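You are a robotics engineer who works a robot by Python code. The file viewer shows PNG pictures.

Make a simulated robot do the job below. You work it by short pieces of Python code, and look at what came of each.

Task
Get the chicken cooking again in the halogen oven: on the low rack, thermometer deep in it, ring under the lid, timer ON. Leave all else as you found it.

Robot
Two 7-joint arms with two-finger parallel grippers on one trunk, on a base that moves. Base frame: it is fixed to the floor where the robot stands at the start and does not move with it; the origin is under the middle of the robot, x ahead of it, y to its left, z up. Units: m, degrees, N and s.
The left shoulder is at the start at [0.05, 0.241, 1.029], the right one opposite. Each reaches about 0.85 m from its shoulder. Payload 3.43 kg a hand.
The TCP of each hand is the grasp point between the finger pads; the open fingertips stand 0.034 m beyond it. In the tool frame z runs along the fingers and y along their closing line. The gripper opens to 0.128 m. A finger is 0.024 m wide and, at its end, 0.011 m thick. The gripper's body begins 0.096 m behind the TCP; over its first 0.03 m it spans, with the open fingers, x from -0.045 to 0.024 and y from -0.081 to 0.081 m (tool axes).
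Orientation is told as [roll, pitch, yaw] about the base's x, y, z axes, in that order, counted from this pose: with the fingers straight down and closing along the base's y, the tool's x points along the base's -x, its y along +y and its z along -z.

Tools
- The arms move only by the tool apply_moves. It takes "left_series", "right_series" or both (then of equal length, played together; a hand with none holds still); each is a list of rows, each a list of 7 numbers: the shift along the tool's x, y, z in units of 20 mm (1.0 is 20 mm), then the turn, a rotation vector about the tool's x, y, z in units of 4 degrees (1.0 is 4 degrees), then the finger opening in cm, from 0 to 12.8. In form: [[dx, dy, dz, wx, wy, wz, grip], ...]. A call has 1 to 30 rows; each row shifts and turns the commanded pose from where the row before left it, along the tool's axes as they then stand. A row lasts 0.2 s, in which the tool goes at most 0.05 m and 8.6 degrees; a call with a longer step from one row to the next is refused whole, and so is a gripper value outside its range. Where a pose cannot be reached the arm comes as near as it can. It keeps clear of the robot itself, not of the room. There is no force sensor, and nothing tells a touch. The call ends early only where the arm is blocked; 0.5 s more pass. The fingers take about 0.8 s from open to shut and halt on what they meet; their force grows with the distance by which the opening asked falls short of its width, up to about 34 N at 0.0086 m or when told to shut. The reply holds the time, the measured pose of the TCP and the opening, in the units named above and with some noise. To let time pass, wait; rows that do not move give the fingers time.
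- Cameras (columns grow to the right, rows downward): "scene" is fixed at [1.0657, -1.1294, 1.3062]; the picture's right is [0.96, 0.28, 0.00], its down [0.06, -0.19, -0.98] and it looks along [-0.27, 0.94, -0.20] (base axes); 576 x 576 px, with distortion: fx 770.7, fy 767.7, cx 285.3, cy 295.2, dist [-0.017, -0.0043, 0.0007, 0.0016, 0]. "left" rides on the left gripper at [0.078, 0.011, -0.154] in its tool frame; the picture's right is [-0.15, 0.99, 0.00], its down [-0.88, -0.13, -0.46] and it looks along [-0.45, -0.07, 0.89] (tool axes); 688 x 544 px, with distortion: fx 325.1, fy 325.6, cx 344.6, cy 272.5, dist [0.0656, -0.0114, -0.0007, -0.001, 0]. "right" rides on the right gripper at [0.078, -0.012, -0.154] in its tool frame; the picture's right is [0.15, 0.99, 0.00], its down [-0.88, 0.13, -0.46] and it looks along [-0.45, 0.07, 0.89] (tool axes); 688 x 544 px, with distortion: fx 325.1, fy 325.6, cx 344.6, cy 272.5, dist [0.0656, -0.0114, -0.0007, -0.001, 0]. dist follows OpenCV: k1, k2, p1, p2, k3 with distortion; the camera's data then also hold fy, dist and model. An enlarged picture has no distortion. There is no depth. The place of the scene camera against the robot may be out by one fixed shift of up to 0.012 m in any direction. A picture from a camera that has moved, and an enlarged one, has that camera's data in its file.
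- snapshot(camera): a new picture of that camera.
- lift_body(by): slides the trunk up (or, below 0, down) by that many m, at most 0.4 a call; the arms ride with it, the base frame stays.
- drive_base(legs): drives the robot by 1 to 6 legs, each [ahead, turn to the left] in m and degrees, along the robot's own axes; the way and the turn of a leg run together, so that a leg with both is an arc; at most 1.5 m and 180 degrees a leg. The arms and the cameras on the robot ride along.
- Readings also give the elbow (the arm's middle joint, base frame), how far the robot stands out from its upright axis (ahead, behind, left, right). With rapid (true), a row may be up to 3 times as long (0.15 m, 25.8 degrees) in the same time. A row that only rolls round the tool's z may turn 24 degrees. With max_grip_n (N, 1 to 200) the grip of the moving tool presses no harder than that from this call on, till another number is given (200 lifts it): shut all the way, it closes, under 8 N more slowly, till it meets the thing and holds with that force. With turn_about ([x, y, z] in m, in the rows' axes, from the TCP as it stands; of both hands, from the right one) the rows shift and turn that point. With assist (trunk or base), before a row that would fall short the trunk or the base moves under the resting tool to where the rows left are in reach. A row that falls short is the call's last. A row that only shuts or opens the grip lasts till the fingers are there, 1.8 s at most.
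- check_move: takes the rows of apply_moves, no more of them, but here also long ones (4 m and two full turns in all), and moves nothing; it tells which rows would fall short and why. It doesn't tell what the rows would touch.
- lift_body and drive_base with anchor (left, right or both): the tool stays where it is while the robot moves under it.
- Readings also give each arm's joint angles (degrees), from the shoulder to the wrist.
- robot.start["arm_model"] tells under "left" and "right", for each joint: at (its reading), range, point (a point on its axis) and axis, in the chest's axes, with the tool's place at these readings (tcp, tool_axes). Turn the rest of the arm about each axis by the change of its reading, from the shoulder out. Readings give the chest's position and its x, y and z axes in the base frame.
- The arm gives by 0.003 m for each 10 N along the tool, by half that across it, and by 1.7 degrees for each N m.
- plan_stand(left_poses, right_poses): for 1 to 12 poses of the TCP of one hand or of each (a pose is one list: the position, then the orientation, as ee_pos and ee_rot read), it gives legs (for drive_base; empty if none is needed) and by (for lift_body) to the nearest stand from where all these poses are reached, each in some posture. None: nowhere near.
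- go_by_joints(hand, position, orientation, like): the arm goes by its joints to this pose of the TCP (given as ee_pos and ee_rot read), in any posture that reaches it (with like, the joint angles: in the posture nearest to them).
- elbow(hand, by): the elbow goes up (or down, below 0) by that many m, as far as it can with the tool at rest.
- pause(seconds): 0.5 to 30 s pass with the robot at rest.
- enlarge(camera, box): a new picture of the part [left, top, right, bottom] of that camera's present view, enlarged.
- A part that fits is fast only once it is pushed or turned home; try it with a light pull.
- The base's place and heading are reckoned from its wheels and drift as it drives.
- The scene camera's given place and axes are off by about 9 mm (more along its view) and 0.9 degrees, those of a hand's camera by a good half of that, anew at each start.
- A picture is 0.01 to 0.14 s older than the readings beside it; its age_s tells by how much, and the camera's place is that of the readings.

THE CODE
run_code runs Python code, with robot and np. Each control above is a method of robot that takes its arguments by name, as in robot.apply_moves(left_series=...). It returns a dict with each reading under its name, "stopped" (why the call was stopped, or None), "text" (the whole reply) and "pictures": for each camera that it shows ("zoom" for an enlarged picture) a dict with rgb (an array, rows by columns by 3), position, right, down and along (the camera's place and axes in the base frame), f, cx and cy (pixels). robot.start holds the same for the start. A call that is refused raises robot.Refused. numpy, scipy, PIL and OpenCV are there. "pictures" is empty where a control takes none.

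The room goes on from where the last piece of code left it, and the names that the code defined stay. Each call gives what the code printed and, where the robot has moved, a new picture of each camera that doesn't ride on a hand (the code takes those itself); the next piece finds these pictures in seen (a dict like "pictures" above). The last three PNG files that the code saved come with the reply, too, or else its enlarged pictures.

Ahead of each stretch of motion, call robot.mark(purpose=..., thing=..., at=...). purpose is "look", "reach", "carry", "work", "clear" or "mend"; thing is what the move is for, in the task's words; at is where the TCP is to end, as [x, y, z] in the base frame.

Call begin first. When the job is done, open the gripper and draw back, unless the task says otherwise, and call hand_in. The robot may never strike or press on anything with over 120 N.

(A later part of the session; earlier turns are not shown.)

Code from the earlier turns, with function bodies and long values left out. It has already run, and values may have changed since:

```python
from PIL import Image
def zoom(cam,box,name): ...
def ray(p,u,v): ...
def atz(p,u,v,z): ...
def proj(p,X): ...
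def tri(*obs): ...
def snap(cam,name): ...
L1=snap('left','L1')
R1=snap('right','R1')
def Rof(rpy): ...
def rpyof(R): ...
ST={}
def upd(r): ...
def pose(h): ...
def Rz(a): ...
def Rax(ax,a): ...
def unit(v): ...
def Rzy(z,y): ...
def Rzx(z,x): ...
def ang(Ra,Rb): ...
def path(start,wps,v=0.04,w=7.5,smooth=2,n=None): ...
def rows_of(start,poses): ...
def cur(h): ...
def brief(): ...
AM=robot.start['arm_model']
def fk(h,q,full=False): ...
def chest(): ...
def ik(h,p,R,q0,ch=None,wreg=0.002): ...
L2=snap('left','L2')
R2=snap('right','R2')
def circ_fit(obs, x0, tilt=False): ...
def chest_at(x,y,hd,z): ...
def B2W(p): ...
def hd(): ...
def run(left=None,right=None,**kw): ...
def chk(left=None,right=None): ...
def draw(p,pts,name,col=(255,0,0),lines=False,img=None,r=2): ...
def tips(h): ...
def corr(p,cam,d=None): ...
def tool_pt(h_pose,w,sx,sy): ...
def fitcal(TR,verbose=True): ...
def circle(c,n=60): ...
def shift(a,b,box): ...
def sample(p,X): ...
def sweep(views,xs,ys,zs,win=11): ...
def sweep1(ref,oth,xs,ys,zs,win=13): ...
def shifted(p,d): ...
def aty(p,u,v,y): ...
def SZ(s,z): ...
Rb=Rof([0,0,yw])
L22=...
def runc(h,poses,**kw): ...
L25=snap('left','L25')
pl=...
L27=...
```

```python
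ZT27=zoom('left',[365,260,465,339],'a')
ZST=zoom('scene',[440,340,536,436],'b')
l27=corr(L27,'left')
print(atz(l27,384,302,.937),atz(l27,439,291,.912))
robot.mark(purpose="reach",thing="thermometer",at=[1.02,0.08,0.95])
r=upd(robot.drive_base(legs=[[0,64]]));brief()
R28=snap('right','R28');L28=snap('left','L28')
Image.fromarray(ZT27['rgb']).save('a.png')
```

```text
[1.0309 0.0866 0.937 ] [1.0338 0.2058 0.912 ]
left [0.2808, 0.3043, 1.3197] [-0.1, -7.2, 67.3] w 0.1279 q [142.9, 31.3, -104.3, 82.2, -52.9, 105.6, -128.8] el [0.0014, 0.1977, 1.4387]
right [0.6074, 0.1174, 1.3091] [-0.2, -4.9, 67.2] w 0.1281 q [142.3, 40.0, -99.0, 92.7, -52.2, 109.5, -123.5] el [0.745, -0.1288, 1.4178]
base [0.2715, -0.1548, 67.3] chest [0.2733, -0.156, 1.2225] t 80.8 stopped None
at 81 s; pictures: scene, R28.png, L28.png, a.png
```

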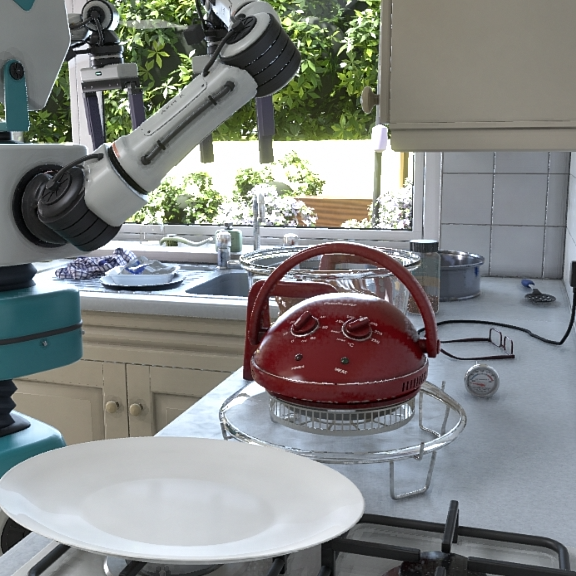

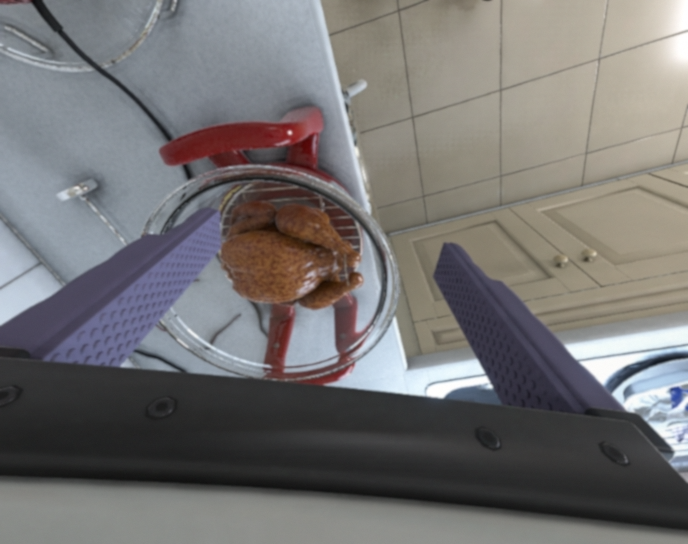

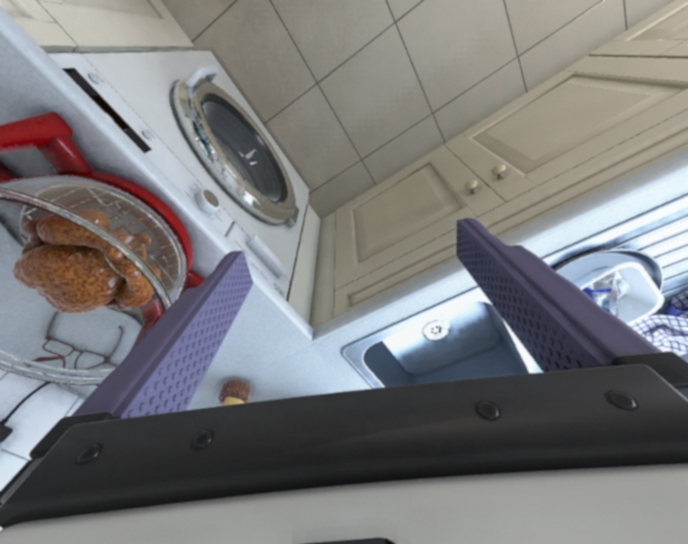

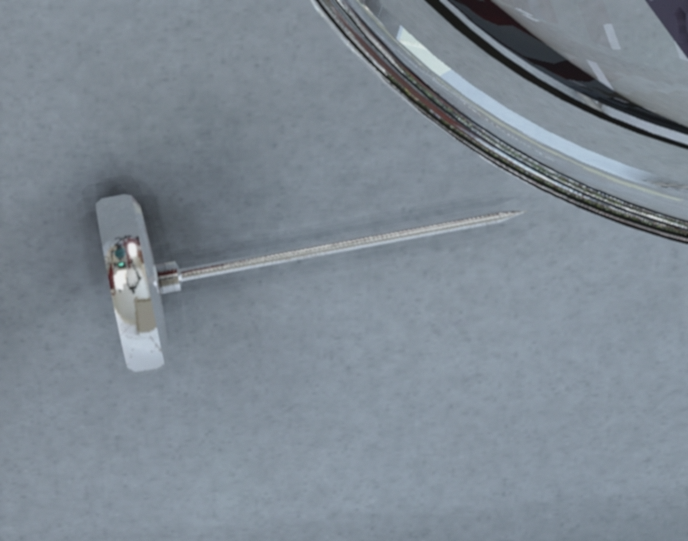

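```python
ZR28=zoom('right',[30,160,170,271],'a')
ZR28b=zoom('right',[135,150,425,390],'b')
ZS28=zoom('scene',[340,60,480,200],'c')
r28=corr(R28,'right');l28=corr(L28,'left')
print('edge',atz(r28,321,5,.91),atz(r28,407,368,.91),atz(l28,5,10,.91),atz(l28,312,338,.91))
zt=corr(ZT27,'left')
print('dial ends',atz(zt,115,197,.937),atz(zt,146,370,.937),'stem',atz(zt,160,278,.935),atz(zt,181,275,.934),'tip',atz(zt,523,212,.911))
```

```text
edge [ 0.5943 -0.0294  0.91  ] [0.5837 0.6584 0.91  ] [ 0.5764 -0.0181  0.91  ] [0.5813 0.6626 0.91  ]
dial ends [0.9957 0.0821 0.937 ] [1.0643 0.0894 0.937 ] stem [1.0295 0.0948 0.935 ] [1.0298 0.1013 0.934 ] tip [1.035  0.2104 0.911 ]
at 81 s; pictures: a.png, b.png, c.png
```

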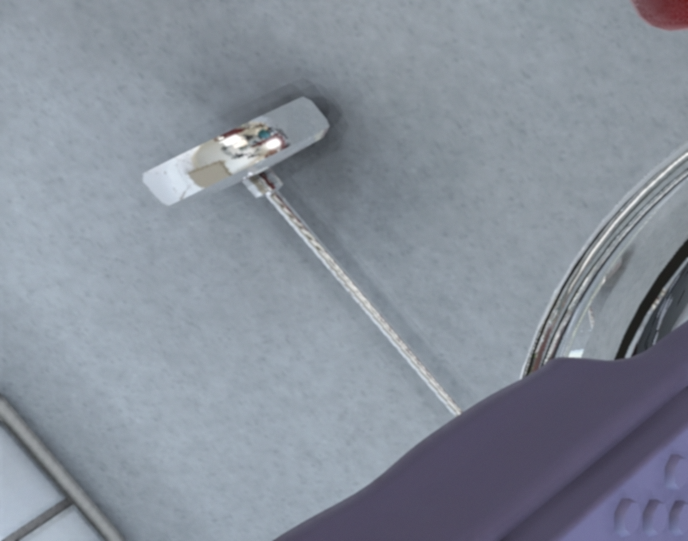

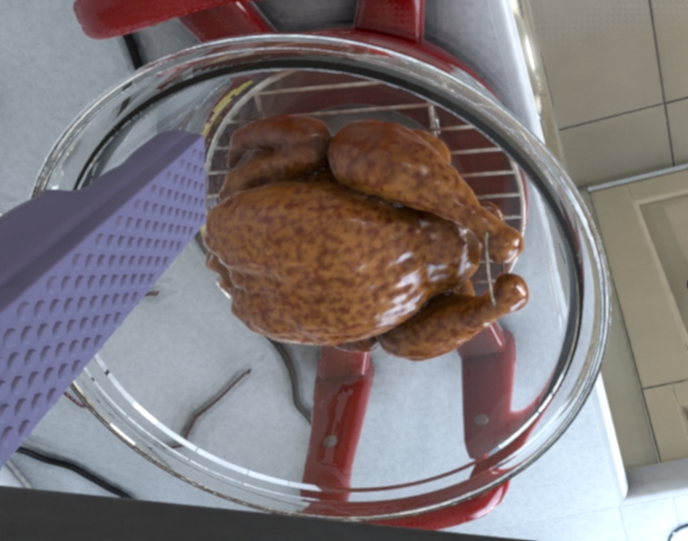

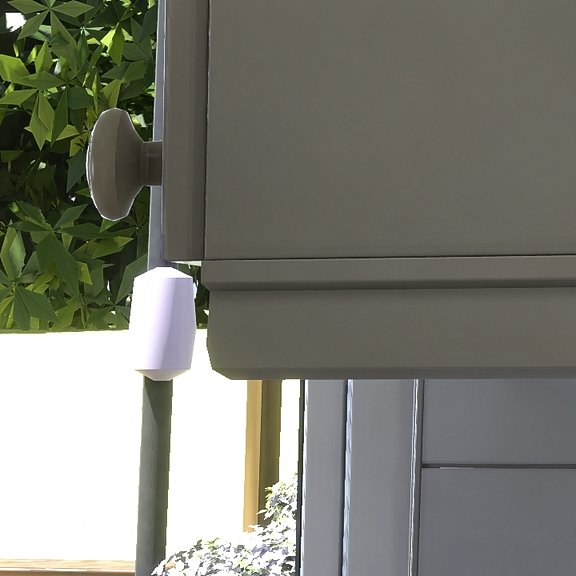

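```python
l2,r2,l1,r1=corr(L2,'left'),corr(R2,'right'),corr(L1,'left'),corr(R1,'right')
print('W edge',atz(r2,0,68,.91),atz(r2,330,2,.91),atz(l2,330,5,.91),atz(l2,518,58,.91),atz(l1,90,292,.91),atz(l1,600,234,.91))
BW,e=circ_fit([(l2,147,100),(l2,250,26),(l2,388,140),(l2,280,223),(l2,180,180),(l2,350,65),(l2,170,55),(r2,631,185),(r2,650,145),(r2,655,222),(l1,322,385),(l1,420,301),(l1,523,360)],[.77,.2,1.1,.16]);print('bowl W',BW,e)
print('cup pelmet corner',tri((l2,115,307),(r2,620,348)),'knob',tri((l2,120,352),(r2,690,402)))
print('knob2 ray',[ (lambda o,d:o+d*(0.85-o[0])/d[0])(*ray(l2,513,352))])
print('therm W',atz(r2,541,211,.937),atz(r2,607,203,.911))
print('hob corner',atz(r2,292,57,.917))
zr=corr(ZR28b,'right')
B3,e=circ_fit([(zr,270,34),(zr,150,62),(zr,60,135),(zr,33,195),(zr,400,48),(zr,520,118),(zr,595,220),(zr,612,310),(zr,585,410),(zr,500,487),(zr,380,520),(zr,200,487),(zr,100,415),(l28,100,228),(l28,160,290),(l28,40,196),(l28,50,378)],[.75,.25,1.1,.17]);print('bowl now',B3,e)
zt=corr(ZR28,'right')
print('dial now',atz(zt,237,150,.937),'stem',atz(zt,268,193,.934),atz(zt,458,412,.918))
print('legs',tri((zr,508,243),(l28,141,240)),tri((zr,511,292),(l28,156,274)))
```

```text
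W edge [ 0.6008 -0.8785  0.91  ] [ 0.6014 -0.3068  0.91  ] [0.6424 0.299  0.91  ] [0.6289 0.6411 0.91  ] [ 0.6037 -0.4023  0.91  ] [0.6186 0.6166 0.91  ]
bowl W [0.7665 0.2387 1.0995 0.1671] 0.0025798276548331923
cup pelmet corner (array([0.9007, 0.0425, 1.2995]), array([0.0016, 0.0016])) knob (array([0.87  , 0.0696, 1.3691]), array([0.0021, 0.0021]))
knob2 ray [array([0.85  , 0.6523, 1.376 ])]
therm W [1.0452 0.0688 0.937 ] [1.0697 0.2077 0.911 ]
hob corner [ 0.6536 -0.3805  0.917 ]
bowl now [0.7307 0.258  1.1009 0.1659] 0.002382332032151151
dial now [1.0227 0.0995 0.937 ] stem [1.0248 0.1149 0.934 ] [1.0242 0.2069 0.918 ]
legs (array([0.6234, 0.2751, 1.0099]), array([0.0055, 0.0055])) (array([0.634 , 0.3178, 1.022 ]), array([0.0051, 0.0051]))
at 81 s; pictures: none, as the robot has not moved
```

```python
# obstacles in the W frame; T=(rot deg, bowl xy in this stand)
BWc=np.array([0.7665,0.239,0])
MAP={'rot':2.5,'bowl':np.array([0.7307,0.258,0])}
def W2O(p): return Rz(MAP['rot'])@(np.array(p,float)-BWc)+MAP['bowl']
def O2W(P): return (np.atleast_2d(P)-MAP['bowl'])@Rz(MAP['rot'])+BWc
def sbox(P,lo,hi):
    lo,hi=np.array(lo),np.array(hi);d=np.maximum(lo-P,P-hi)
    return np.linalg.norm(np.maximum(d,0),axis=1)+np.minimum(d.max(1),0)
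def scyl(P,c,r,z0,z1):
    d=np.stack([np.hypot(P[:,0]-c[0],P[:,1]-c[1])-r,np.maximum(z0-P[:,2],P[:,2]-z1)],1)
    return np.linalg.norm(np.maximum(d,0),axis=1)+np.minimum(d.max(1),0)
def stube(P,c,r0,r1,z0,z1):
    rr=np.hypot(P[:,0]-c[0],P[:,1]-c[1])
    d=np.stack([np.maximum(r0-rr,rr-r1),np.maximum(z0-P[:,2],P[:,2]-z1)],1)
    return np.linalg.norm(np.maximum(d,0),axis=1)+np.minimum(d.max(1),0)
LIDW=np.array([0.868,-0.212,1.066])
def shandle(P):
    Q=P-LIDW;rr=np.hypot(Q[:,0],np.maximum(Q[:,2],0));return np.sqrt((rr-0.123)**2+Q[:,1]**2+np.minimum(Q[:,2],0)**2)-0.015
OBS={'pelmet':lambda P:sbox(P,[0.90,0.04,1.30],[1.25,1.3,2.1]),'door':lambda P:sbox(P,[0.882,0.04,1.34],[1.25,1.3,2.1]),
'knob':lambda P:np.linalg.norm(P-[0.865,0.07,1.37],axis=1)-0.022,'knob2':lambda P:np.linalg.norm(P-[0.87,0.67,1.37],axis=1)-0.025,
'dome':lambda P:scyl(P,LIDW,0.112,0.9,1.125),'glass':lambda P:scyl(P,LIDW,0.175,0.9,0.99),'handle':shandle,
'bowl':lambda P:stube(P,BWc,0.14,0.17,0.9,1.103),'grips':lambda P:np.minimum(sbox(P,[0.66,0.02,0.9],[0.86,0.08,1.07]),sbox(P,[0.66,0.40,0.9],[0.88,0.46,1.07])),
'jar':lambda P:scyl(P,[0.89,0.66],0.04,0.9,1.07),'counter':lambda P:np.minimum(sbox(P,[0.6,-1.5,0],[1.3,1.3,0.91]),sbox(P,[-1,0.65,0],[1.3,1.3,0.91])),'wall':lambda P:1.22-P[:,0]}
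def hand_pts(h,w=0.128):
    pts=[];sy=1 if h=='left' else -1
    for s in(-1,1):
        for z in np.linspace(-0.09,0.026,7): pts.append([0,s*(w/2+0.007),z,0.011])
    for y in np.linspace(-0.065,0.065,5):
        for x in(-0.028,0.008):
            for z in(-0.112,-0.135): pts.append([x,y,z,0.02])
    pts+=[[0.083,sy*0.011,-0.163,0.028],[0.05,0,-0.175,0.02],[0,0,-0.17,0.045]]
    return np.array(pts)
def body(h,q,w=0.128,ch=None,extra=None):
    c,Cm=ch if ch is not None else chest();t,Q,J=fk(h,q,True)
    t=c+Cm@t;Q=Cm@Q;J=J@Cm.T+c;S=[];N=[]
    for a,b,r,nm in[(J[1],J[3],0.05,'upper'),(J[3],J[3],0.065,'elbow'),(J[3],J[5],0.042,'fore'),(J[5],J[5],0.052,'wrist')]:
        for s in np.linspace(0,1,8): S.append([*(a+(b-a)*s),r]);N.append(nm)
    for p in hand_pts(h,w): S.append([*(t+Q@p[:3]),p[3]]);N.append('finger' if p[2]>-0.095 else('cam' if p[0]>0.04 else 'hand'))
    if extra is not None:
        for p in extra: S.append([*(t+Q@p[:3]),p[3]]);N.append('load')
    return np.array(S),N,J
def sim(h,poses,q=None,ch=None,extra=None,every=2,skip=(),w=None):
    q=np.array(ST[h+'_joint angles'] if q is None else q,float)
    for i,(P,Q,g) in enumerate(poses):
        q,e,a=ik(h,P,Q,q,ch)
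        S,N,J=body(h,q,max(g/100,0.02) if w is None else w,ch,extra);Pw=O2W(S[:,:3]);res=[]
        for k,f in OBS.items():
            if k in skip: continue
            d=f(Pw)-S[:,3];j=d.argmin();res.append((d[j],k,N[j]))
        res.sort()
        if i%every==0 or i==len(poses)-1 or res[0][0]<0.01: print(i,P.round(3),q.round(0).astype(int),'e%.3f'%e,'el',J[3].round(2),' '.join('%s/%s %.3f'%(k,n,d) for d,k,n in res[:2]))
    return q
dial=np.array([1.0227,0.0995,0.937])
def Rtilt(az,al):
    a=np.radians(az);hdir=np.array([np.cos(a),np.sin(a),0]);al=np.radians(al)
    return Rzx(hdir*np.sin(al)+[0,0,-np.cos(al)],-hdir)
Rt=Rtilt(90,28);gt=dial-0.02*Rt[:,2]
pr=path(cur('right'),[(np.array([0.80,-0.0,1.20]),Rtilt(80,15),9),(np.array([0.95,0.04,1.07]),Rtilt(88,26),8),(gt-0.07*Rt[:,2],Rt,8),(gt,Rt,8)])
sim('right',pr,every=1);chk(right=pr)
```

```text
0 [0.622 0.108 1.301] [ 142   44  -99   96  -53  109 -125] e0.000 el [ 0.76 -0.14  1.41] knob/hand 0.113 handle/upper 0.143
1 [0.652 0.09  1.284] [ 142   51  -99  101  -56  109 -129] e0.000 el [ 0.78 -0.17  1.39] knob/hand 0.081 door/hand 0.116
2 [0.681 0.072 1.267] [ 142   59 -100  106  -59  109 -134] e0.000 el [ 0.79 -0.2   1.36] knob/hand 0.054 door/hand 0.088
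3 [0.711 0.054 1.251] [ 142   66 -100  109  -63  110 -140] e0.000 el [ 0.8  -0.23  1.33] knob/hand 0.037 door/hand 0.062
4 [0.74  0.036 1.234] [ 142   73 -100  112  -67  110 -147] e0.000 el [ 0.81 -0.25  1.3 ] knob/hand 0.036 door/hand 0.044
5 [0.77  0.018 1.217] [ 142   80 -101  113  -71  111 -155] e0.000 el [ 0.81 -0.28  1.28] door/hand 0.042 handle/elbow 0.046
6 [0.799 0.008 1.198] [ 141   86 -102  112  -75  110 -163] e0.000 el [ 0.81 -0.3   1.25] handle/elbow 0.046 pelmet/hand 0.052
7 [0.828 0.008 1.176] [ 139   90 -103  111  -79  106 -171] e0.000 el [ 0.81 -0.31  1.23] dome/elbow 0.044 handle/elbow 0.050
8 [0.856 0.015 1.151] [ 169   93 -137  111  -85  103 -171] e0.009 el [ 0.81 -0.31  1.22] dome/elbow 0.028 handle/fore 0.034
9 [0.885 0.023 1.126] [ 169   95 -141  110  -90   98 -171] e0.018 el [ 0.81 -0.31  1.21] dome/elbow 0.019 grips/finger 0.020
10 [0.913 0.03  1.102] [  60   96  -44  110  -90   82 -171] e0.023 el [ 0.8  -0.33  1.24] grips/finger 0.007 handle/fore 0.033
11 [0.942 0.038 1.077] [  28  104  -26  110  -90   63 -171] e0.026 el [ 0.79 -0.33  1.29] grips/finger 0.027 dome/cam 0.029
12 [0.972 0.045 1.054] [  11  111  -23  107  -90   45 -171] e0.028 el [ 0.78 -0.32  1.33] dome/cam -0.007 handle/fore 0.040
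13 [1.    0.053 1.031] [  -3  116  -22  104  -90   30 -171] e0.029 el [ 0.78 -0.29  1.35] dome/cam -0.018 grips/hand 0.030
14 [1.018 0.065 1.004] [ -15  118  -19   99  -90   20 -171] e0.029 el [ 0.79 -0.26  1.35] dome/cam -0.002 handle/fore 0.028
15 [1.023 0.081 0.972] [ -27  118  -12   95  -90   15 -171] e0.028 el [ 0.8  -0.24  1.34] counter/finger 0.006 dome/wrist 0.012
16 [1.023 0.09  0.955] [ -33  118   -8   93  -90   14 -171] e0.027 el [ 0.81 -0.22  1.33] counter/finger -0.009 dome/fore 0.009
17 rows: right hand would fall short: row 9, 10, 11, 12, 13, 14, 15, 16 (row 9: joint 7 at its end (1 is at the shoulder); short by 0.029 m and 2.0 degrees; another posture of the arm reaches the last pose; with assist the robot looks for a place from which the rows are in reach)
at 81 s; pictures: scene
```

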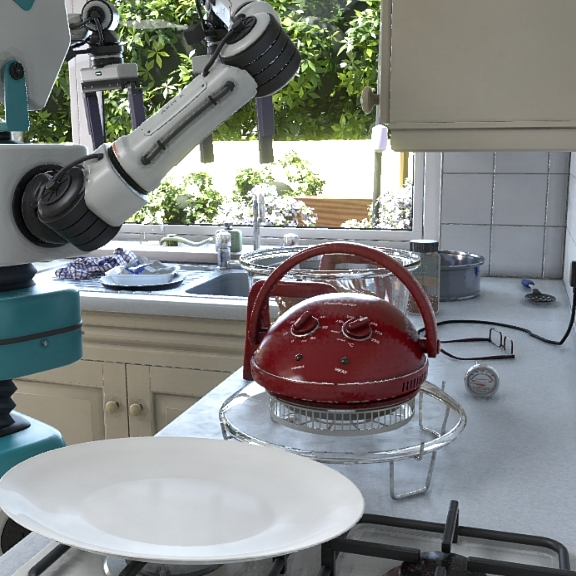

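```python
def Rtilt2(az,al):
    a=np.radians(az);hdir=np.array([np.cos(a),np.sin(a),0]);al=np.radians(al)
    return Rzx(hdir*np.sin(al)+[0,0,-np.cos(al)],hdir)
def postures(h,P,Q,ch=None,n=40,w=0.08,skip=(),extra=None,seed=0):
    rg=np.array(AM[h]['range']);rs=np.random.RandomState(seed);out=[]
    for k in range(n):
        q0=rg[:,0]+(rg[:,1]-rg[:,0])*rs.rand(7)
        if k%2==0: q0=np.array(ST[h+'_joint angles'])+rs.randn(7)*30
        q,e,a=ik(h,P,Q,q0,ch)
        if e>0.002 or a>0.5: continue
        S,N,J=body(h,q,w,ch,extra);Pw=O2W(S[:,:3]);res=[]
        for k_,f in OBS.items():
            if k_ in skip: continue
            d=f(Pw)-S[:,3];j=d.argmin();res.append((d[j],k_,N[j]))
        res.sort();out.append((J[3],q,res[:2]))
    out.sort(key=lambda x:x[0][2])
    return out
for al in(10,):
    Rt=Rtilt2(90,al);gt=dial-0.02*Rt[:,2]
    for el,q,res in postures('right',gt,Rt,skip=('counter',)): print(al,el.round(2),q.round(0).astype(int),' '.join('%s/%s %.3f'%(k,n,d) for d,k,n in res))
Rt=Rtilt2(90,12);gt=dial-0.02*Rt[:,2]
pr=path(cur('right'),[(np.array([0.74,0.05,1.24]),Rof([0,-10,10]),9),(np.array([0.86,0.0,1.14]),Rof([0,-12,-45]),8),(np.array([0.99,0.045,1.04]),Rtilt2(95,12),8),(gt-0.05*Rt[:,2],Rt,8),(gt,Rt,8)],w=8.3)
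sim('right',pr,every=2);chk(right=pr)
```

```text
10 [ 0.8  -0.14  1.13] [  55   53  -20   50 -126   97  -44] dome/elbow -0.062 handle/upper -0.024
10 [ 0.82 -0.16  1.16] [  63   60  -44   50 -108   90  -40] handle/elbow -0.042 dome/elbow -0.032
10 [ 0.82 -0.17  1.18] [ 70  63 -60  50 -99  85 -39] handle/elbow -0.056 dome/elbow -0.013
10 [ 0.82 -0.17  1.18] [ 70  63 -60  50 -99  85 -39] handle/elbow -0.056 dome/elbow -0.013
10 [ 0.82 -0.17  1.18] [ 72  63 -64  50 -96  84 -39] handle/elbow -0.058 dome/elbow -0.008
10 [ 0.82 -0.17  1.18] [ 72  63 -64  50  84 -84 141] handle/elbow -0.058 dome/elbow -0.007
10 [ 0.82 -0.17  1.2 ] [ 78  64 -76  50 -90  81 -38] handle/elbow -0.058 dome/elbow 0.005
10 [0.72 0.03 1.2 ] [ 85  16  89  50 105  88 -88] bowl/elbow 0.049 pelmet/wrist 0.060
10 [ 0.82 -0.17  1.22] [ 90  64 -98  50 -79  76 -39] handle/elbow -0.041 dome/elbow 0.029
10 [0.73 0.02 1.22] [ 91  16 100  50  92  82 -89] pelmet/fore 0.055 bowl/elbow 0.072
10 [ 0.82 -0.17  1.23] [  94   64 -106   50  -74   74  -39] handle/elbow -0.033 dome/elbow 0.038
10 [ 0.82 -0.17  1.23] [  95   64 -108   50  -73   74  -40] handle/elbow -0.031 dome/elbow 0.040
10 [ 0.82 -0.16  1.24] [  99   63 -115   50  -69   72  -40] handle/elbow -0.023 dome/elbow 0.048
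10 [0.73 0.02 1.24] [ 95  17 107  50  85  79 -89] pelmet/fore 0.047 door/fore 0.083
10 [ 0.82 -0.16  1.24] [ 101   63 -119   50  -67   71  -41] handle/elbow -0.018 dome/elbow 0.053
10 [ 0.82 -0.16  1.25] [ 104   62 -126   50  -62   69  -41] handle/elbow -0.010 dome/fore 0.059
10 [ 0.82 -0.16  1.25] [ 105   61 -129   50  -61   69  -42] handle/elbow -0.007 pelmet/wrist 0.060
10 [ 0.82 -0.16  1.25] [ 105   61 -129   50  -61   69  -42] handle/elbow -0.006 pelmet/wrist 0.060
10 [ 0.82 -0.16  1.26] [ 106   61 -131   50  121  -68  138] handle/elbow -0.004 pelmet/wrist 0.060
10 [ 0.82 -0.16  1.26] [ 107   61 -132   50  -59   68  -42] handle/elbow -0.003 pelmet/wrist 0.060
10 [ 0.82 -0.15  1.26] [ 109   60 -136   50  -55   67  -43] handle/elbow 0.004 pelmet/wrist 0.060
10 [ 0.82 -0.15  1.26] [ 109   59 -138   50  -54   66  -44] handle/elbow 0.006 pelmet/wrist 0.060
10 [ 0.82 -0.15  1.26] [ 109   59 -138   50  -54   66  -44] handle/elbow 0.006 pelmet/wrist 0.060
10 [0.73 0.01 1.26] [100  19 118  50  72  73 -88] pelmet/fore 0.035 door/fore 0.069
10 [ 0.82 -0.15  1.27] [ 112   58 -144   50  -49   65  -45] handle/elbow 0.015 pelmet/wrist 0.060
10 [ 0.74 -0.    1.28] [ 105   22  128   49 -121  -68   95] pelmet/fore 0.030 door/fore 0.060
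10 [ 0.81 -0.14  1.28] [-65 125  24  50 -40  62 -48] handle/elbow 0.032 pelmet/wrist 0.060
10 [ 0.81 -0.13  1.29] [-64 126  22  50 142 -61 131] handle/elbow 0.035 pelmet/wrist 0.060
10 [ 0.81 -0.13  1.29] [-64 127  20  50 145 -61 130] handle/elbow 0.039 pelmet/wrist 0.060
10 [ 0.81 -0.13  1.29] [-64 127  18  50 -34  61 -50] handle/elbow 0.042 pelmet/wrist 0.060
0 [0.617 0.113 1.304] [ 143   42 -100   94  -53  109 -120] e0.000 el [ 0.75 -0.14  1.42] knob/hand 0.120 handle/upper 0.148
2 [0.655 0.093 1.284] [ 145   48 -104  100  -56  109 -107] e0.000 el [ 0.77 -0.17  1.4 ] knob/hand 0.091 door/hand 0.123
4 [0.693 0.074 1.264] [ 147   54 -109  104  -60  110  -95] e0.000 el [ 0.78 -0.19  1.38] knob/hand 0.081 door/hand 0.106
6 [0.732 0.054 1.244] [ 148   60 -113  106  -65  111  -83] e0.000 el [ 0.79 -0.22  1.36] knob/hand 0.062 door/hand 0.094
8 [0.768 0.038 1.216] [ 148   65 -117  107  -70  112  -72] e0.000 el [ 0.8  -0.23  1.34] knob/hand 0.023 door/hand 0.055
9 [0.786 0.031 1.201] [ 148   67 -119  107  -73  113  -66] e0.000 el [ 0.8  -0.24  1.33] knob/hand 0.005 door/hand 0.032
10 [0.804 0.023 1.186] [ 147   69 -121  106  -76  113  -61] e0.000 el [ 0.81 -0.24  1.32] knob/hand 0.006 door/hand 0.011
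11 [0.822 0.016 1.171] [ 146   71 -123  105  -78  113  -56] e0.000 el [ 0.81 -0.25  1.31] pelmet/hand -0.001 knob/wrist 0.011
12 [0.84  0.008 1.156] [ 145   73 -125  104  -81  113  -51] e0.000 el [ 0.81 -0.25  1.3 ] pelmet/hand -0.013 knob/wrist -0.005
13 [0.86  0.005 1.141] [ 144   75 -126  101  -83  111  -48] e0.000 el [ 0.81 -0.26  1.3 ] knob/wrist -0.014 door/wrist -0.011
14 [0.881 0.008 1.124] [ 142   76 -127   97  -84  108  -45] e0.000 el [ 0.81 -0.26  1.29] door/wrist -0.018 pelmet/wrist -0.014
15 [0.904 0.015 1.106] [ 140   77 -128   92  -84  103  -43] e0.000 el [ 0.81 -0.26  1.28] door/wrist -0.011 pelmet/wrist -0.011
16 [0.928 0.023 1.088] [ 138   77 -129   86  -83   97  -41] e0.000 el [ 0.82 -0.26  1.27] pelmet/wrist -0.003 door/wrist -0.000
17 [0.951 0.031 1.07 ] [ 135   78 -129   81  -80   91  -40] e0.000 el [ 0.82 -0.26  1.27] pelmet/wrist 0.006 door/wrist 0.016
18 [0.974 0.04  1.052] [ 131   77 -130   75  -77   85  -38] e0.000 el [ 0.82 -0.25  1.27] pelmet/wrist 0.016 handle/elbow 0.023
20 [1.014 0.075 1.008] [ 117   68 -129   59  -67   74  -39] e0.000 el [ 0.82 -0.2   1.27] handle/elbow 0.003 pelmet/wrist 0.024
21 [1.023 0.091 0.976] [ 109   64 -128   53  -62   69  -41] e0.000 el [ 0.82 -0.18  1.26] handle/elbow -0.006 counter/finger 0.030
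22 [1.023 0.095 0.957] [ 106   63 -128   51  -61   67  -42] e0.000 el [ 0.82 -0.17  1.25] handle/elbow -0.011 counter/finger 0.010
23 rows: every row is in reach
at 81 s; pictures: scene
```

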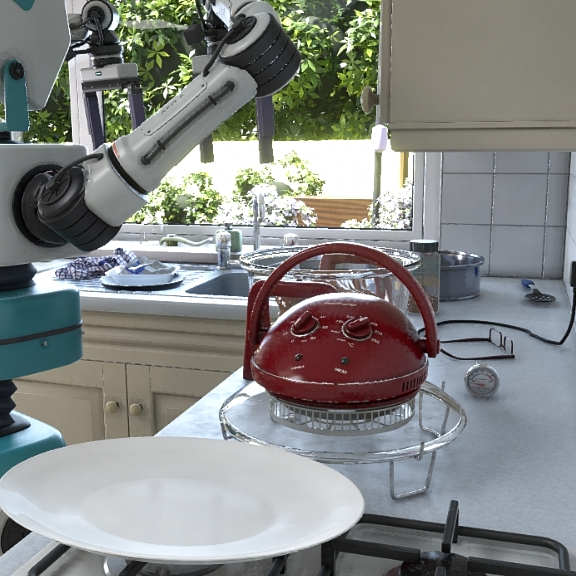

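```python
def clear(h,q,w=0.08,ch=None,extra=None,skip=()):
    S,N,J=body(h,q,w,ch,extra);Pw=O2W(S[:,:3]);res=[]
    for k,f in OBS.items():
        if k in skip: continue
        d=f(Pw)-S[:,3];j=d.argmin();res.append((d[j],k,N[j]))
    res.sort();return res,J
def fmt(res,n=2): return ' '.join('%s/%s %.3f'%(k,m,d) for d,k,m in res[:n])
def Rins(az,phi,al):
    # probe azimuth az, phi from vertical; grasp lean al (probe is 79-al from tool z, on the +x side)
    return Rtilt2(az,phi-(79-al))
for bx,by,h_ in[(0.27,0.05,85),(0.27,0.12,85),(0.27,0.2,85),(0.25,0.12,70),(0.25,0.2,70),(0.25,0.27,70),(0.27,0.3,80)]:
    ch=chest_at(bx,by,h_,1.222);print('stand',bx,by,h_)
    for al in(10,25):
        Rt=Rtilt2(90,al);gt=dial-0.02*Rt[:,2]
        q,e,a=ik('right',gt,Rt,[110,75,-112,70,-80,80,-40],ch);res,J=clear('right',q,ch=ch,skip=('counter',));print('  grasp',al,q.round(0).astype(int),'e%.3f'%e,J[3].round(2),fmt(res))
        for az in(90,135):
            Ri=Rins(az,45,al);a_=np.radians(az);d=np.array([np.cos(a_)*.707,np.sin(a_)*.707,-.707]);ent=np.array([0.75,0.257,1.052])-0.035*np.array([np.cos(a_),np.sin(a_),0])
            for L in(0.14,0.045):
                P=ent-d*L-0.02*Ri[:,2];q2,e,a=ik('right',P,Ri,[130,60,-105,100,-65,100,-40],ch);res,J=clear('right',q2,ch=ch);print('     ins',az,L,q2.round(0).astype(int),'e%.3f'%e,J[3].round(2),fmt(res))
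```

```text
stand 0.27 0.05 85
  grasp 10 [100 125 -97  75 -87  84 -55] e0.000 [ 0.77 -0.1   1.19] dome/elbow 0.003 handle/elbow 0.015
     ins 90 0.14 [ 169   67 -146  141  -47  114   53] e0.135 [0.8  0.1  1.35] knob/elbow -0.043 bowl/finger -0.015
     ins 90 0.045 [ 42 111 -34 121 -65 114  15] e0.000 [ 0.8  -0.    1.31] knob/fore 0.014 door/elbow 0.025
     ins 135 0.14 [ 51 124 -35 120 -79 114 -47] e0.000 [ 0.77 -0.06  1.34] pelmet/hand -0.019 knob/fore 0.006
     ins 135 0.045 [ 48 110 -36 127 -82 114 -28] e0.000 [ 0.8  -0.01  1.3 ] knob/fore 0.024 bowl/finger 0.026
  grasp 25 [106 131 -97  72 -79  81 -66] e0.000 [ 0.74 -0.12  1.17] dome/elbow -0.021 handle/elbow -0.007
     ins 90 0.14 [ 67 134 -40 127 -57 114   0] e0.000 [ 0.73 -0.12  1.32] knob/hand 0.028 door/hand 0.029
     ins 90 0.045 [ 80 114 -58 128 -70 114  13] e0.000 [ 0.79 -0.05  1.25] bowl/finger 0.033 knob/fore 0.034
     ins 135 0.14 [ 66 124 -43 113 -74 114 -55] e0.000 [ 0.77 -0.09  1.3 ] pelmet/hand -0.028 knob/fore -0.025
     ins 135 0.045 [ 83 113 -61 124 -80 114 -37] e0.000 [ 0.8  -0.05  1.25] door/wrist 0.026 bowl/finger 0.027
stand 0.27 0.12 85
  grasp 10 [ 97 131 -95  72 -85  84 -64] e0.000 [ 0.74 -0.06  1.2 ] dome/elbow 0.026 pelmet/wrist 0.060
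     ins 90 0.14 [ 169   65 -146  143  -38  114   56] e0.165 [0.79 0.17 1.36] door/elbow -0.008 bowl/finger -0.004
     ins 90 0.045 [ 61 123 -51 130 -66 114   8] e0.000 [ 0.77 -0.01  1.31] knob/fore 0.030 bowl/finger 0.032
     ins 135 0.14 [ 65 136 -45 125 -80 114 -57] e0.000 [ 0.73 -0.06  1.32] pelmet/hand -0.019 door/hand 0.015
     ins 135 0.045 [ 68 123 -53 136 -83 114 -36] e0.000 [ 0.77 -0.01  1.29] bowl/finger 0.026 knob/fore 0.045
  grasp 25 [104 135 -95  66 -77  84 -76] e0.000 [ 0.73 -0.07  1.17] dome/elbow 0.009 handle/elbow 0.048
     ins 90 0.14 [ 169   68 -146  143  -44  114   57] e0.173 [0.8  0.16 1.34] bowl/finger -0.017 door/elbow -0.014
     ins 90 0.045 [ 84 131 -60 134 -68 114   3] e0.000 [ 0.74 -0.06  1.25] bowl/finger 0.033 door/wrist 0.046
     ins 135 0.14 [ 74 136 -49 117 -74 114 -65] e0.000 [ 0.72 -0.07  1.29] pelmet/hand -0.028 door/hand -0.019
     ins 135 0.045 [ 87 127 -63 130 -79 114 -46] e0.000 [ 0.76 -0.05  1.24] door/wrist 0.026 bowl/finger 0.027
stand 0.27 0.2 85
  grasp 10 [ 93 135 -95  64 -81  84 -77] e0.000 [0.73 0.   1.21] pelmet/wrist 0.060 bowl/upper 0.063
     ins 90 0.14 [ 169   64 -146  143  -30  114   58] e0.212 [0.79 0.25 1.36] door/elbow -0.010 pelmet/elbow 0.008
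     ins 90 0.045 [ 70 141 -60 137 -70 114  -6] e0.000 [ 0.7  -0.    1.31] bowl/finger 0.032 door/wrist 0.045
     ins 135 0.14 [ 169   55 -146  143  -45  114   12] e0.253 [0.77 0.26 1.4 ] door/elbow 0.016 bowl/finger 0.029
     ins 135 0.045 [ 80 141 -61 142 -86 114 -50] e0.000 [ 0.7  -0.01  1.27] bowl/finger 0.026 pelmet/hand 0.058
  grasp 25 [100 137 -94  53 -72  87 -89] e0.000 [0.72 0.   1.18] bowl/upper 0.048 dome/fore 0.048
     ins 90 0.14 [ 89  47  47 128  62 114 171] e0.003 [0.77 0.41 1.23] knob/hand 0.029 door/hand 0.031
     ins 90 0.045 [ 84 146 -61 136 -70 114 -12] e0.012 [ 0.68 -0.03  1.26] bowl/finger 0.039 door/wrist 0.039
     ins 135 0.14 [ 77 146 -54 114 -76 114 -77] e0.018 [ 0.68 -0.03  1.29] door/wrist -0.035 pelmet/hand -0.024
     ins 135 0.045 [ 90 145 -63 133 -79 114 -62] e0.000 [ 0.69 -0.03  1.23] door/wrist 0.026 bowl/finger 0.027
stand 0.25 0.12 70
  grasp 10 [ 107  107 -105   67  -86   84  -60] e0.000 [ 0.75 -0.08  1.2 ] dome/elbow 0.013 handle/elbow 0.037
     ins 90 0.14 [ 165   66 -146  129  -57  114   28] e0.112 [0.77 0.04 1.35] knob/elbow 0.000 bowl/finger 0.019
     ins 90 0.045 [ 154   75 -146  117  -69  114   16] e0.038 [0.79 0.04 1.3 ] knob/elbow 0.017 door/elbow 0.017
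     ins 135 0.14 [ 160   74 -146  105  -88  114  -46] e0.103 [0.79 0.03 1.31] bowl/finger 0.001 door/wrist 0.004
     ins 135 0.045 [ 156   77 -146  121  -86  114  -30] e0.034 [0.79 0.03 1.29] door/elbow 0.023 pelmet/elbow 0.025
  grasp 25 [ 113  113 -108   64  -76   80  -70] e0.000 [ 0.74 -0.1   1.18] dome/elbow -0.005 handle/elbow 0.016
     ins 90 0.14 [ 169   72 -146  127  -61  114   26] e0.120 [0.78 0.02 1.32] knob/elbow 0.017 door/elbow 0.024
     ins 90 0.045 [ 68 102 -46 125 -72 114   8] e0.000 [ 0.77 -0.06  1.25] bowl/finger 0.033 knob/fore 0.042
     ins 135 0.14 [ 52 111 -28 109 -77 114 -59] e0.000 [ 0.74 -0.08  1.3 ] pelmet/hand -0.028 door/hand -0.019
     ins 135 0.045 [ 74  99 -52 121 -82 114 -42] e0.000 [ 0.77 -0.05  1.24] door/wrist 0.026 bowl/finger 0.027
stand 0.25 0.2 70
  grasp 10 [ 104  113 -101   63  -87   86  -70] e0.000 [ 0.73 -0.03  1.19] dome/elbow 0.044 pelmet/wrist 0.060
     ins 90 0.14 [ 169   62 -146  143  -48  114   39] e0.152 [0.76 0.12 1.37] knob/elbow -0.010 bowl/finger -0.009
     ins 90 0.045 [ 49 114 -38 128 -69 114   1] e0.000 [ 0.74 -0.01  1.31] bowl/finger 0.032 door/wrist 0.045
     ins 135 0.14 [ 60 123 -38 122 -84 114 -62] e0.000 [ 0.7  -0.05  1.32] pelmet/hand -0.019 door/hand 0.015
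     ins 135 0.045 [ 62 112 -46 134 -86 114 -42] e0.000 [ 0.74 -0.01  1.28] bowl/finger 0.026 pelmet/hand 0.058
  grasp 25 [ 111  117 -103   55  -76   86  -81] e0.000 [ 0.72 -0.04  1.17] dome/fore 0.027 glass/hand 0.059
     ins 90 0.14 [ 169   67 -146  143  -53  114   40] e0.161 [0.77 0.11 1.35] knob/elbow -0.017 bowl/finger 0.001
     ins 90 0.045 [ 81 119 -58 131 -71 114  -4] e0.000 [ 0.71 -0.06  1.25] bowl/finger 0.033 door/wrist 0.046
     ins 135 0.14 [ 69 123 -44 113 -77 114 -70] e0.000 [ 0.7  -0.06  1.29] pelmet/hand -0.028 door/hand -0.019
     ins 135 0.045 [ 87 115 -63 127 -81 114 -53] e0.000 [ 0.73 -0.04  1.24] door/wrist 0.026 bowl/finger 0.027
stand 0.25 0.27 70
  grasp 10 [101 116 -98  55 -85  87 -81] e0.000 [0.72 0.03 1.2 ] bowl/elbow 0.046 pelmet/wrist 0.060
     ins 90 0.14 [ 169   60 -146  143  -41  114   41] e0.201 [0.76 0.19 1.38] bowl/finger 0.004 door/elbow 0.026
     ins 90 0.045 [ 65 128 -54 133 -73 114 -11] e0.000 [0.68 0.   1.31] bowl/finger 0.032 door/wrist 0.045
     ins 135 0.14 [ 73 133 -49 124 -88 114 -75] e0.000 [ 0.65 -0.02  1.29] pelmet/hand -0.019 door/hand 0.015
     ins 135 0.045 [ 79 126 -60 139 -89 114 -55] e0.000 [ 0.68 -0.01  1.26] bowl/finger 0.026 pelmet/hand 0.058
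  grasp 25 [ 109  116 -100   42  -76   90  -94] e0.000 [0.72 0.03 1.18] bowl/elbow 0.030 grips/elbow 0.045
     ins 90 0.14 [ 169   65 -146  143  -46  114   42] e0.210 [0.77 0.18 1.36] bowl/finger -0.010 door/elbow 0.017
     ins 90 0.045 [ 85 135 -61 133 -73 114 -19] e0.000 [ 0.64 -0.04  1.25] bowl/finger 0.033 door/wrist 0.046
     ins 135 0.14 [ 76 133 -51 112 -78 114 -82] e0.000 [ 0.65 -0.03  1.28] pelmet/hand -0.028 door/hand -0.019
     ins 135 0.045 [ 91 129 -65 129 -82 114 -66] e0.000 [ 0.67 -0.02  1.23] door/wrist 0.026 bowl/finger 0.027
stand 0.27 0.3 80
  grasp 10 [ 90 132 -98  52 -75  84 -91] e0.000 [0.72 0.08 1.22] bowl/elbow 0.053 pelmet/fore 0.053
     ins 90 0.14 [ 169   63 -146  143  -26  114   54] e0.260 [0.79 0.31 1.37] door/elbow -0.011 pelmet/elbow 0.007
     ins 90 0.045 [ 70 146 -66 137 -76 114 -17] e0.024 [0.66 0.05 1.31] door/wrist 0.034 bowl/finger 0.039
     ins 135 0.14 [ 169   53 -146  143  -41  114    9] e0.290 [0.76 0.32 1.41] door/elbow 0.015 bowl/finger 0.022
     ins 135 0.045 [ 82 146 -65 141 -90 114 -62] e0.024 [0.66 0.04 1.27] bowl/finger 0.019 door/wrist 0.055
  grasp 25 [ 101  127  -94   30  -73   94 -107] e0.000 [0.74 0.1  1.19] bowl/elbow 0.021 grips/elbow 0.054
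     ins 90 0.14 [106  50  44 122  64 102 168] e0.000 [0.79 0.44 1.29] pelmet/elbow 0.002 door/elbow 0.006
     ins 90 0.045 [ 78 146 -66 131 -74 114 -22] e0.050 [0.66 0.04 1.28] door/wrist 0.007 pelmet/wrist 0.022
     ins 135 0.14 [ 76 146 -58 106 -80 114 -92] e0.046 [0.66 0.04 1.29] door/wrist -0.073 pelmet/wrist -0.055
     ins 135 0.045 [ 86 146 -65 128 -81 114 -72] e0.032 [0.66 0.03 1.25] door/wrist -0.005 pelmet/wrist 0.013
at 81 s; pictures: none, as the robot has not moved
```

```python
l22=corr(L22,'left');l25=corr(L25,'left')
print('knee',aty(l22,55,33,-0.02),aty(l22,100,10,-0.0),'wheel',atz(l22,112,45,0.08),atz(l25,90,28,0.08))
print('wm door',tri((l28,180,120),(r28,352,118)),'handle',tri((l28,212,72),(r28,364,84)))
def Rgr(al,be): return Rax([0,1,0],-be)@Rtilt2(90,al)   # be: lean of the wrist toward the robot
for bx,by,h_ in[(0.32,0.33,10),(0.32,0.33,20),(0.34,0.32,5),(0.30,0.33,20)]:
    ch=chest_at(bx,by,h_,1.222);print('stand',bx,by,h_)
    for al,be in((0,12),(0,20)):
        Rt=Rgr(al,be);gt=dial-0.022*Rt[:,2]
        q,e,a=ik('right',gt,Rt,[100,35,-112,60,-78,70,-40],ch);res,J=clear('right',q,ch=ch,skip=('counter',));print('  grasp',al,be,q.round(0).astype(int),'e%.3f'%e,J[3].round(2),fmt(res))
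    al=0
    for az in(150,180,210):
        Ri=Rins(az,48,al);a_=np.radians(az);d=np.array([np.cos(a_)*.743,np.sin(a_)*.743,-.669]);ent=np.array([0.735,0.257,1.052])-0.035*np.array([np.cos(a_),np.sin(a_),0])
        q2=[130,55,-105,100,-65,100,-100]
        for L in(0.14,0.045):
            P=ent-d*L-0.022*Ri[:,2];q2,e,a=ik('right',P,Ri,q2,ch);res,J=clear('right',q2,ch=ch);print('     ins',az,L,q2.round(0).astype(int),'e%.3f'%e,J[3].round(2),fmt(res))
```

```text
knee [ 0.5164 -0.02    0.847 ] [0.486 0.    0.774] wheel [ 0.3524 -0.3725  0.08  ] [ 0.3589 -0.3845  0.08  ]
wm door (array([0.593 , 0.1436, 0.6699]), array([0.0127, 0.0127])) handle (array([0.5434, 0.0948, 0.4449]), array([0.0053, 0.0053]))
stand 0.32 0.33 10
  grasp 0 12 [  97   36 -113   55  -80   67  -61] e0.000 [ 0.7  -0.02  1.25] pelmet/fore 0.048 bowl/hand 0.057
  grasp 0 20 [  99   42 -116   69  -89   59  -51] e0.000 [ 0.68 -0.05  1.25] bowl/cam 0.033 grips/hand 0.055
     ins 150 0.14 [ 129   37 -110  108  -90   94  -75] e0.000 [ 0.64 -0.03  1.38] pelmet/hand 0.006 door/hand 0.026
     ins 150 0.045 [ 125   32 -111  121  -91   92  -57] e0.000 [ 0.66 -0.    1.37] bowl/finger 0.040 grips/finger 0.070
     ins 180 0.14 [ 125   37 -106  108  -92   81 -101] e0.000 [ 0.65 -0.03  1.37] pelmet/hand 0.021 bowl/finger 0.028
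     ins 180 0.045 [ 123   39 -108  126  -99   81  -84] e0.000 [ 0.65 -0.04  1.35] bowl/finger 0.040 grips/finger 0.097
     ins 210 0.14 [ 121   37 -101  107  -88   71 -128] e0.000 [ 0.66 -0.03  1.35] pelmet/hand 0.007 door/hand 0.026
     ins 210 0.045 [ 119   47 -104  127  -98   69 -116] e0.000 [ 0.65 -0.07  1.33] bowl/finger 0.040 grips/finger 0.077
stand 0.32 0.33 20
  grasp 0 12 [ 102   55 -116   71  -85   67  -55] e0.000 [ 0.71 -0.04  1.25] pelmet/fore 0.047 bowl/hand 0.057
  grasp 0 20 [ 103   60 -118   82  -95   60  -46] e0.000 [ 0.7  -0.07  1.25] bowl/cam 0.033 grips/hand 0.055
     ins 150 0.14 [ 132   51 -111  117  -91  101  -71] e0.000 [ 0.68 -0.04  1.36] pelmet/hand 0.006 door/hand 0.026
     ins 150 0.045 [ 127   45 -112  130  -91   98  -52] e0.000 [ 0.7  -0.01  1.36] bowl/finger 0.040 grips/finger 0.070
     ins 180 0.14 [ 129   51 -107  117  -93   88  -97] e0.000 [ 0.68 -0.04  1.35] pelmet/hand 0.021 bowl/finger 0.028
     ins 180 0.045 [ 126   52 -110  135  -99   87  -80] e0.000 [ 0.69 -0.04  1.34] bowl/finger 0.040 grips/finger 0.097
     ins 210 0.14 [ 125   51 -103  117  -90   76 -124] e0.000 [ 0.69 -0.04  1.34] pelmet/hand 0.007 door/hand 0.026
     ins 210 0.045 [ 123   61 -106  136  -98   74 -113] e0.000 [ 0.67 -0.08  1.31] bowl/finger 0.040 grips/finger 0.077
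stand 0.34 0.32 5
  grasp 0 12 [  96   29 -112   55  -80   68  -60] e0.000 [ 0.7  -0.02  1.25] pelmet/fore 0.048 bowl/hand 0.057
  grasp 0 20 [  99   35 -115   69  -89   59  -49] e0.000 [ 0.69 -0.05  1.25] bowl/cam 0.033 grips/hand 0.055
     ins 150 0.14 [ 128   29 -108  106  -88   92  -74] e0.000 [ 0.65 -0.03  1.39] pelmet/hand 0.006 door/hand 0.026
     ins 150 0.045 [ 124   24 -109  118  -89   90  -56] e0.000 [ 0.66 -0.    1.38] bowl/finger 0.040 grips/finger 0.070
     ins 180 0.14 [ 125   30 -104  106  -91   80 -100] e0.000 [ 0.65 -0.03  1.38] pelmet/hand 0.021 bowl/finger 0.028
     ins 180 0.045 [ 122   31 -106  124  -97   79  -82] e0.000 [ 0.66 -0.04  1.37] bowl/finger 0.040 grips/finger 0.097
     ins 210 0.14 [ 120   30  -99  106  -87   70 -127] e0.000 [ 0.66 -0.03  1.36] pelmet/hand 0.007 door/hand 0.026
     ins 210 0.045 [ 118   38 -103  126  -98   67 -114] e0.000 [ 0.65 -0.07  1.34] bowl/finger 0.040 grips/finger 0.077
stand 0.3 0.33 20
  grasp 0 12 [ 100   51 -115   63  -83   67  -59] e0.000 [ 0.7  -0.03  1.25] pelmet/fore 0.047 bowl/hand 0.057
  grasp 0 20 [ 102   57 -117   75  -92   59  -49] e0.000 [ 0.69 -0.05  1.25] bowl/cam 0.033 grips/hand 0.055
     ins 150 0.14 [ 131   50 -112  114  -92   99  -74] e0.000 [ 0.66 -0.04  1.36] pelmet/hand 0.006 door/hand 0.026
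     ins 150 0.045 [ 126   45 -113  126  -93   97  -55] e0.000 [ 0.68 -0.01  1.35] bowl/finger 0.040 grips/finger 0.070
     ins 180 0.14 [ 128   50 -108  113  -94   86 -100] e0.000 [ 0.67 -0.03  1.35] pelmet/hand 0.021 bowl/finger 0.028
     ins 180 0.045 [ 125   53 -111  131 -100   86  -83] e0.000 [ 0.67 -0.04  1.33] bowl/finger 0.040 grips/finger 0.097
     ins 210 0.14 [ 124   51 -104  113  -90   75 -127] e0.000 [ 0.67 -0.03  1.34] pelmet/hand 0.007 door/hand 0.026
     ins 210 0.045 [ 122   61 -107  132  -99   73 -116] e0.000 [ 0.66 -0.07  1.31] bowl/finger 0.040 grips/finger 0.077
at 81 s; pictures: none, as the robot has not moved
```

```python
r=upd(robot.drive_base(legs=[[0.03,24],[0.40,0],[0.06,-76]]));brief();print(ST['stands out'])
R29=snap('right','R29');L29=snap('left','L29')
```

```text
left [0.0923, 0.4101, 1.3213] [0.0, -7.1, 91.4] w 0.1279 q [142.8, 31.3, -104.3, 82.1, -53.0, 105.6, -128.8] el [-0.1138, 0.1945, 1.4364]
right [0.4696, 0.3728, 1.3103] [-0.1, -5.0, 91.2] w 0.1281 q [142.2, 40.0, -98.9, 92.7, -52.2, 109.6, -123.5] el [0.6957, 0.2013, 1.4189]
base [0.2766, -0.0122, 91.3] chest [0.2773, -0.0142, 1.2225] t 89.7 stopped stopped in leg 2: the robot was blocked; the commanded pose is now the measured one
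[0.461, 0.28, 0.455, 0.492]
at 90 s; pictures: scene, R29.png, L29.png
```

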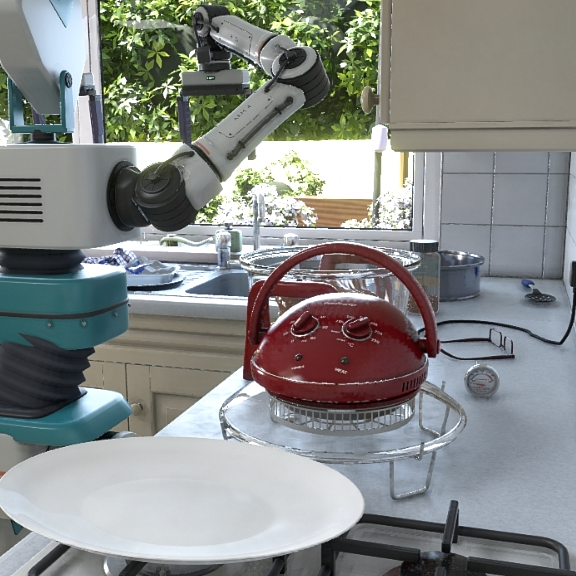

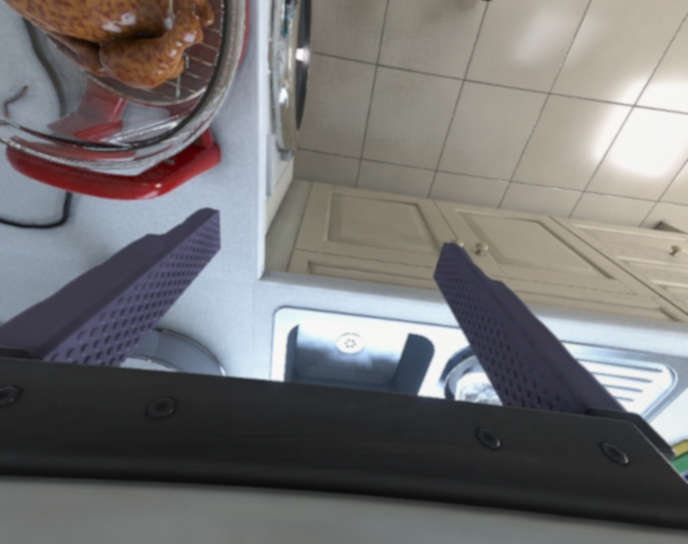

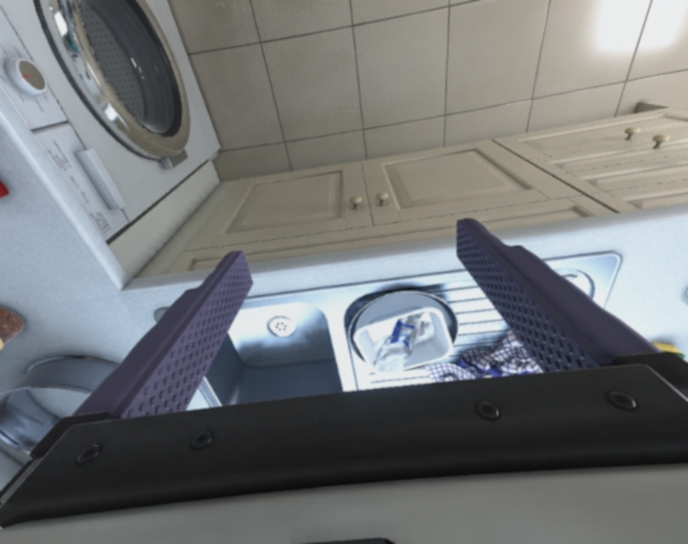

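```python
r29=corr(R29,'right');l29=corr(L29,'left')
print('edge',atz(r29,271,100,.91),atz(r29,264,272,.91),'corner',tri((r29,261,279),(l29,121,290)))
print('door hinge',tri((r29,287,155),(l29,172,163)),'door front',atz(r29,311,50,.45),atz(l29,188,110,.45))
print('drain',tri((r29,350,343),(l29,281,326)))
print('wheel',atz(l29,350,0,.05),atz(r29,487,2,.05))
a=zoom('scene',[0,330,240,576],'a')
b=zoom('right',[200,0,520,200],'b')
Image.fromarray(L28['rgb'][0:300,100:400]).resize((750,750),Image.BICUBIC).save('c.png')
```

```text
edge [0.5753 0.3479 0.91  ] [0.574 0.645 0.91 ] corner (array([0.5784, 0.661 , 0.9147]), array([0.0016, 0.0016]))
door hinge (array([0.6022, 0.5252, 0.4824]), array([0.0019, 0.0019])) door front [0.5649 0.2732 0.45  ] [0.5166 0.4045 0.45  ]
drain (array([0.3446, 0.952 , 0.7518]), array([0.0005, 0.0005]))
wheel [0.0365 0.1979 0.05  ] [0.0494 0.0492 0.05  ]
at 90 s; pictures: a.png, b.png, c.png
```

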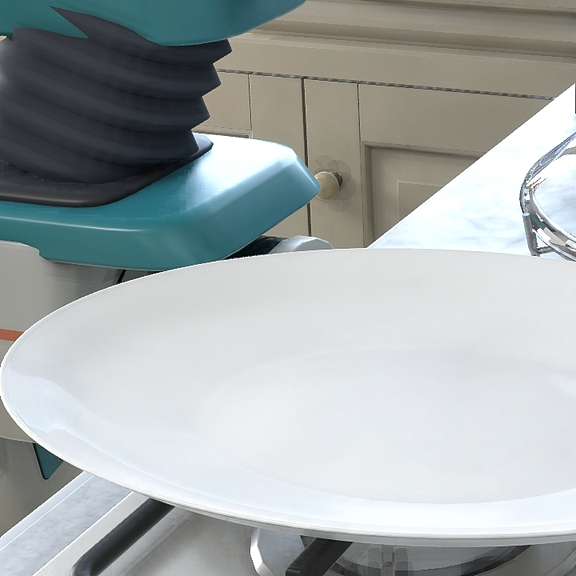

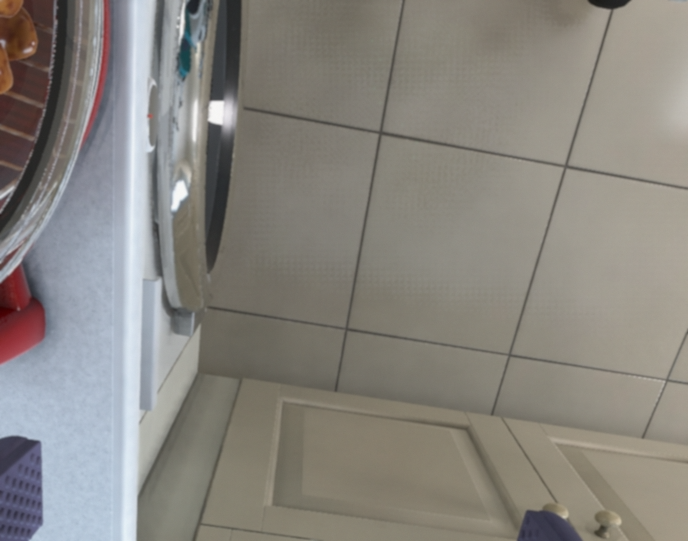

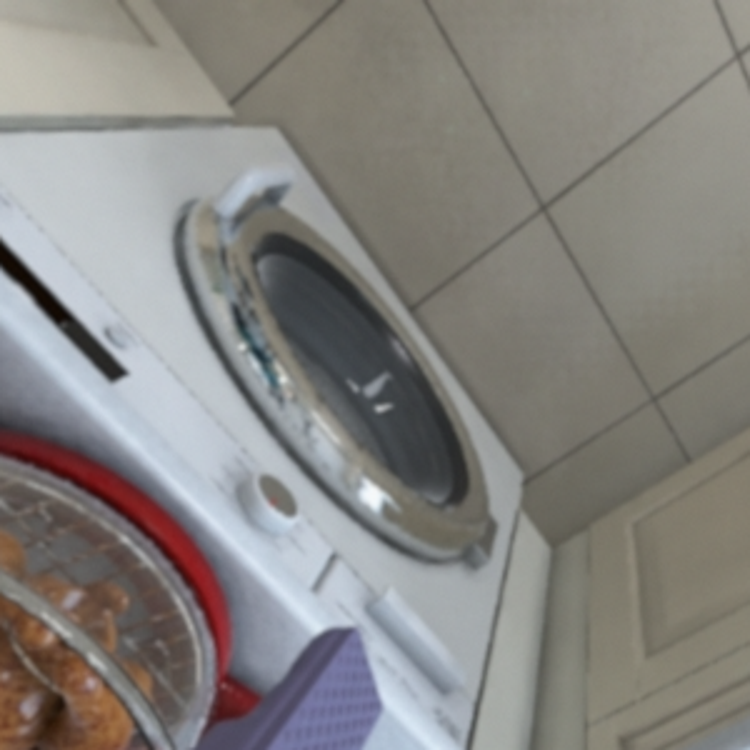

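```python
robot.mark(purpose="mend",thing="thermometer",at=[1.02,0.10,0.96])
r=upd(robot.drive_base(legs=[[0,20],[0.17,0],[0.13,-25],[0.05,-72],[0.07,0]]));brief();print(ST['stands out'])
R30=snap('right','R30');L30=snap('left','L30')
```

```text
left [0.6635, 0.5957, 1.3208] [0.0, -7.1, 14.2] w 0.1279 q [142.7, 31.3, -104.1, 82.2, -53.1, 105.7, -128.7] el [0.4099, 0.7512, 1.4396]
right [0.7121, 0.2223, 1.31] [-0.1, -5.2, 14.3] w 0.1281 q [142.1, 40.0, -98.7, 92.7, -52.3, 109.6, -123.4] el [0.5962, -0.038, 1.418]
base [0.2894, 0.3202, 14.4] chest [0.2914, 0.3223, 1.2216] t 97.8 stopped None
[0.46, 0.28, 0.455, 0.492]
at 98 s; pictures: scene, R30.png, L30.png
```

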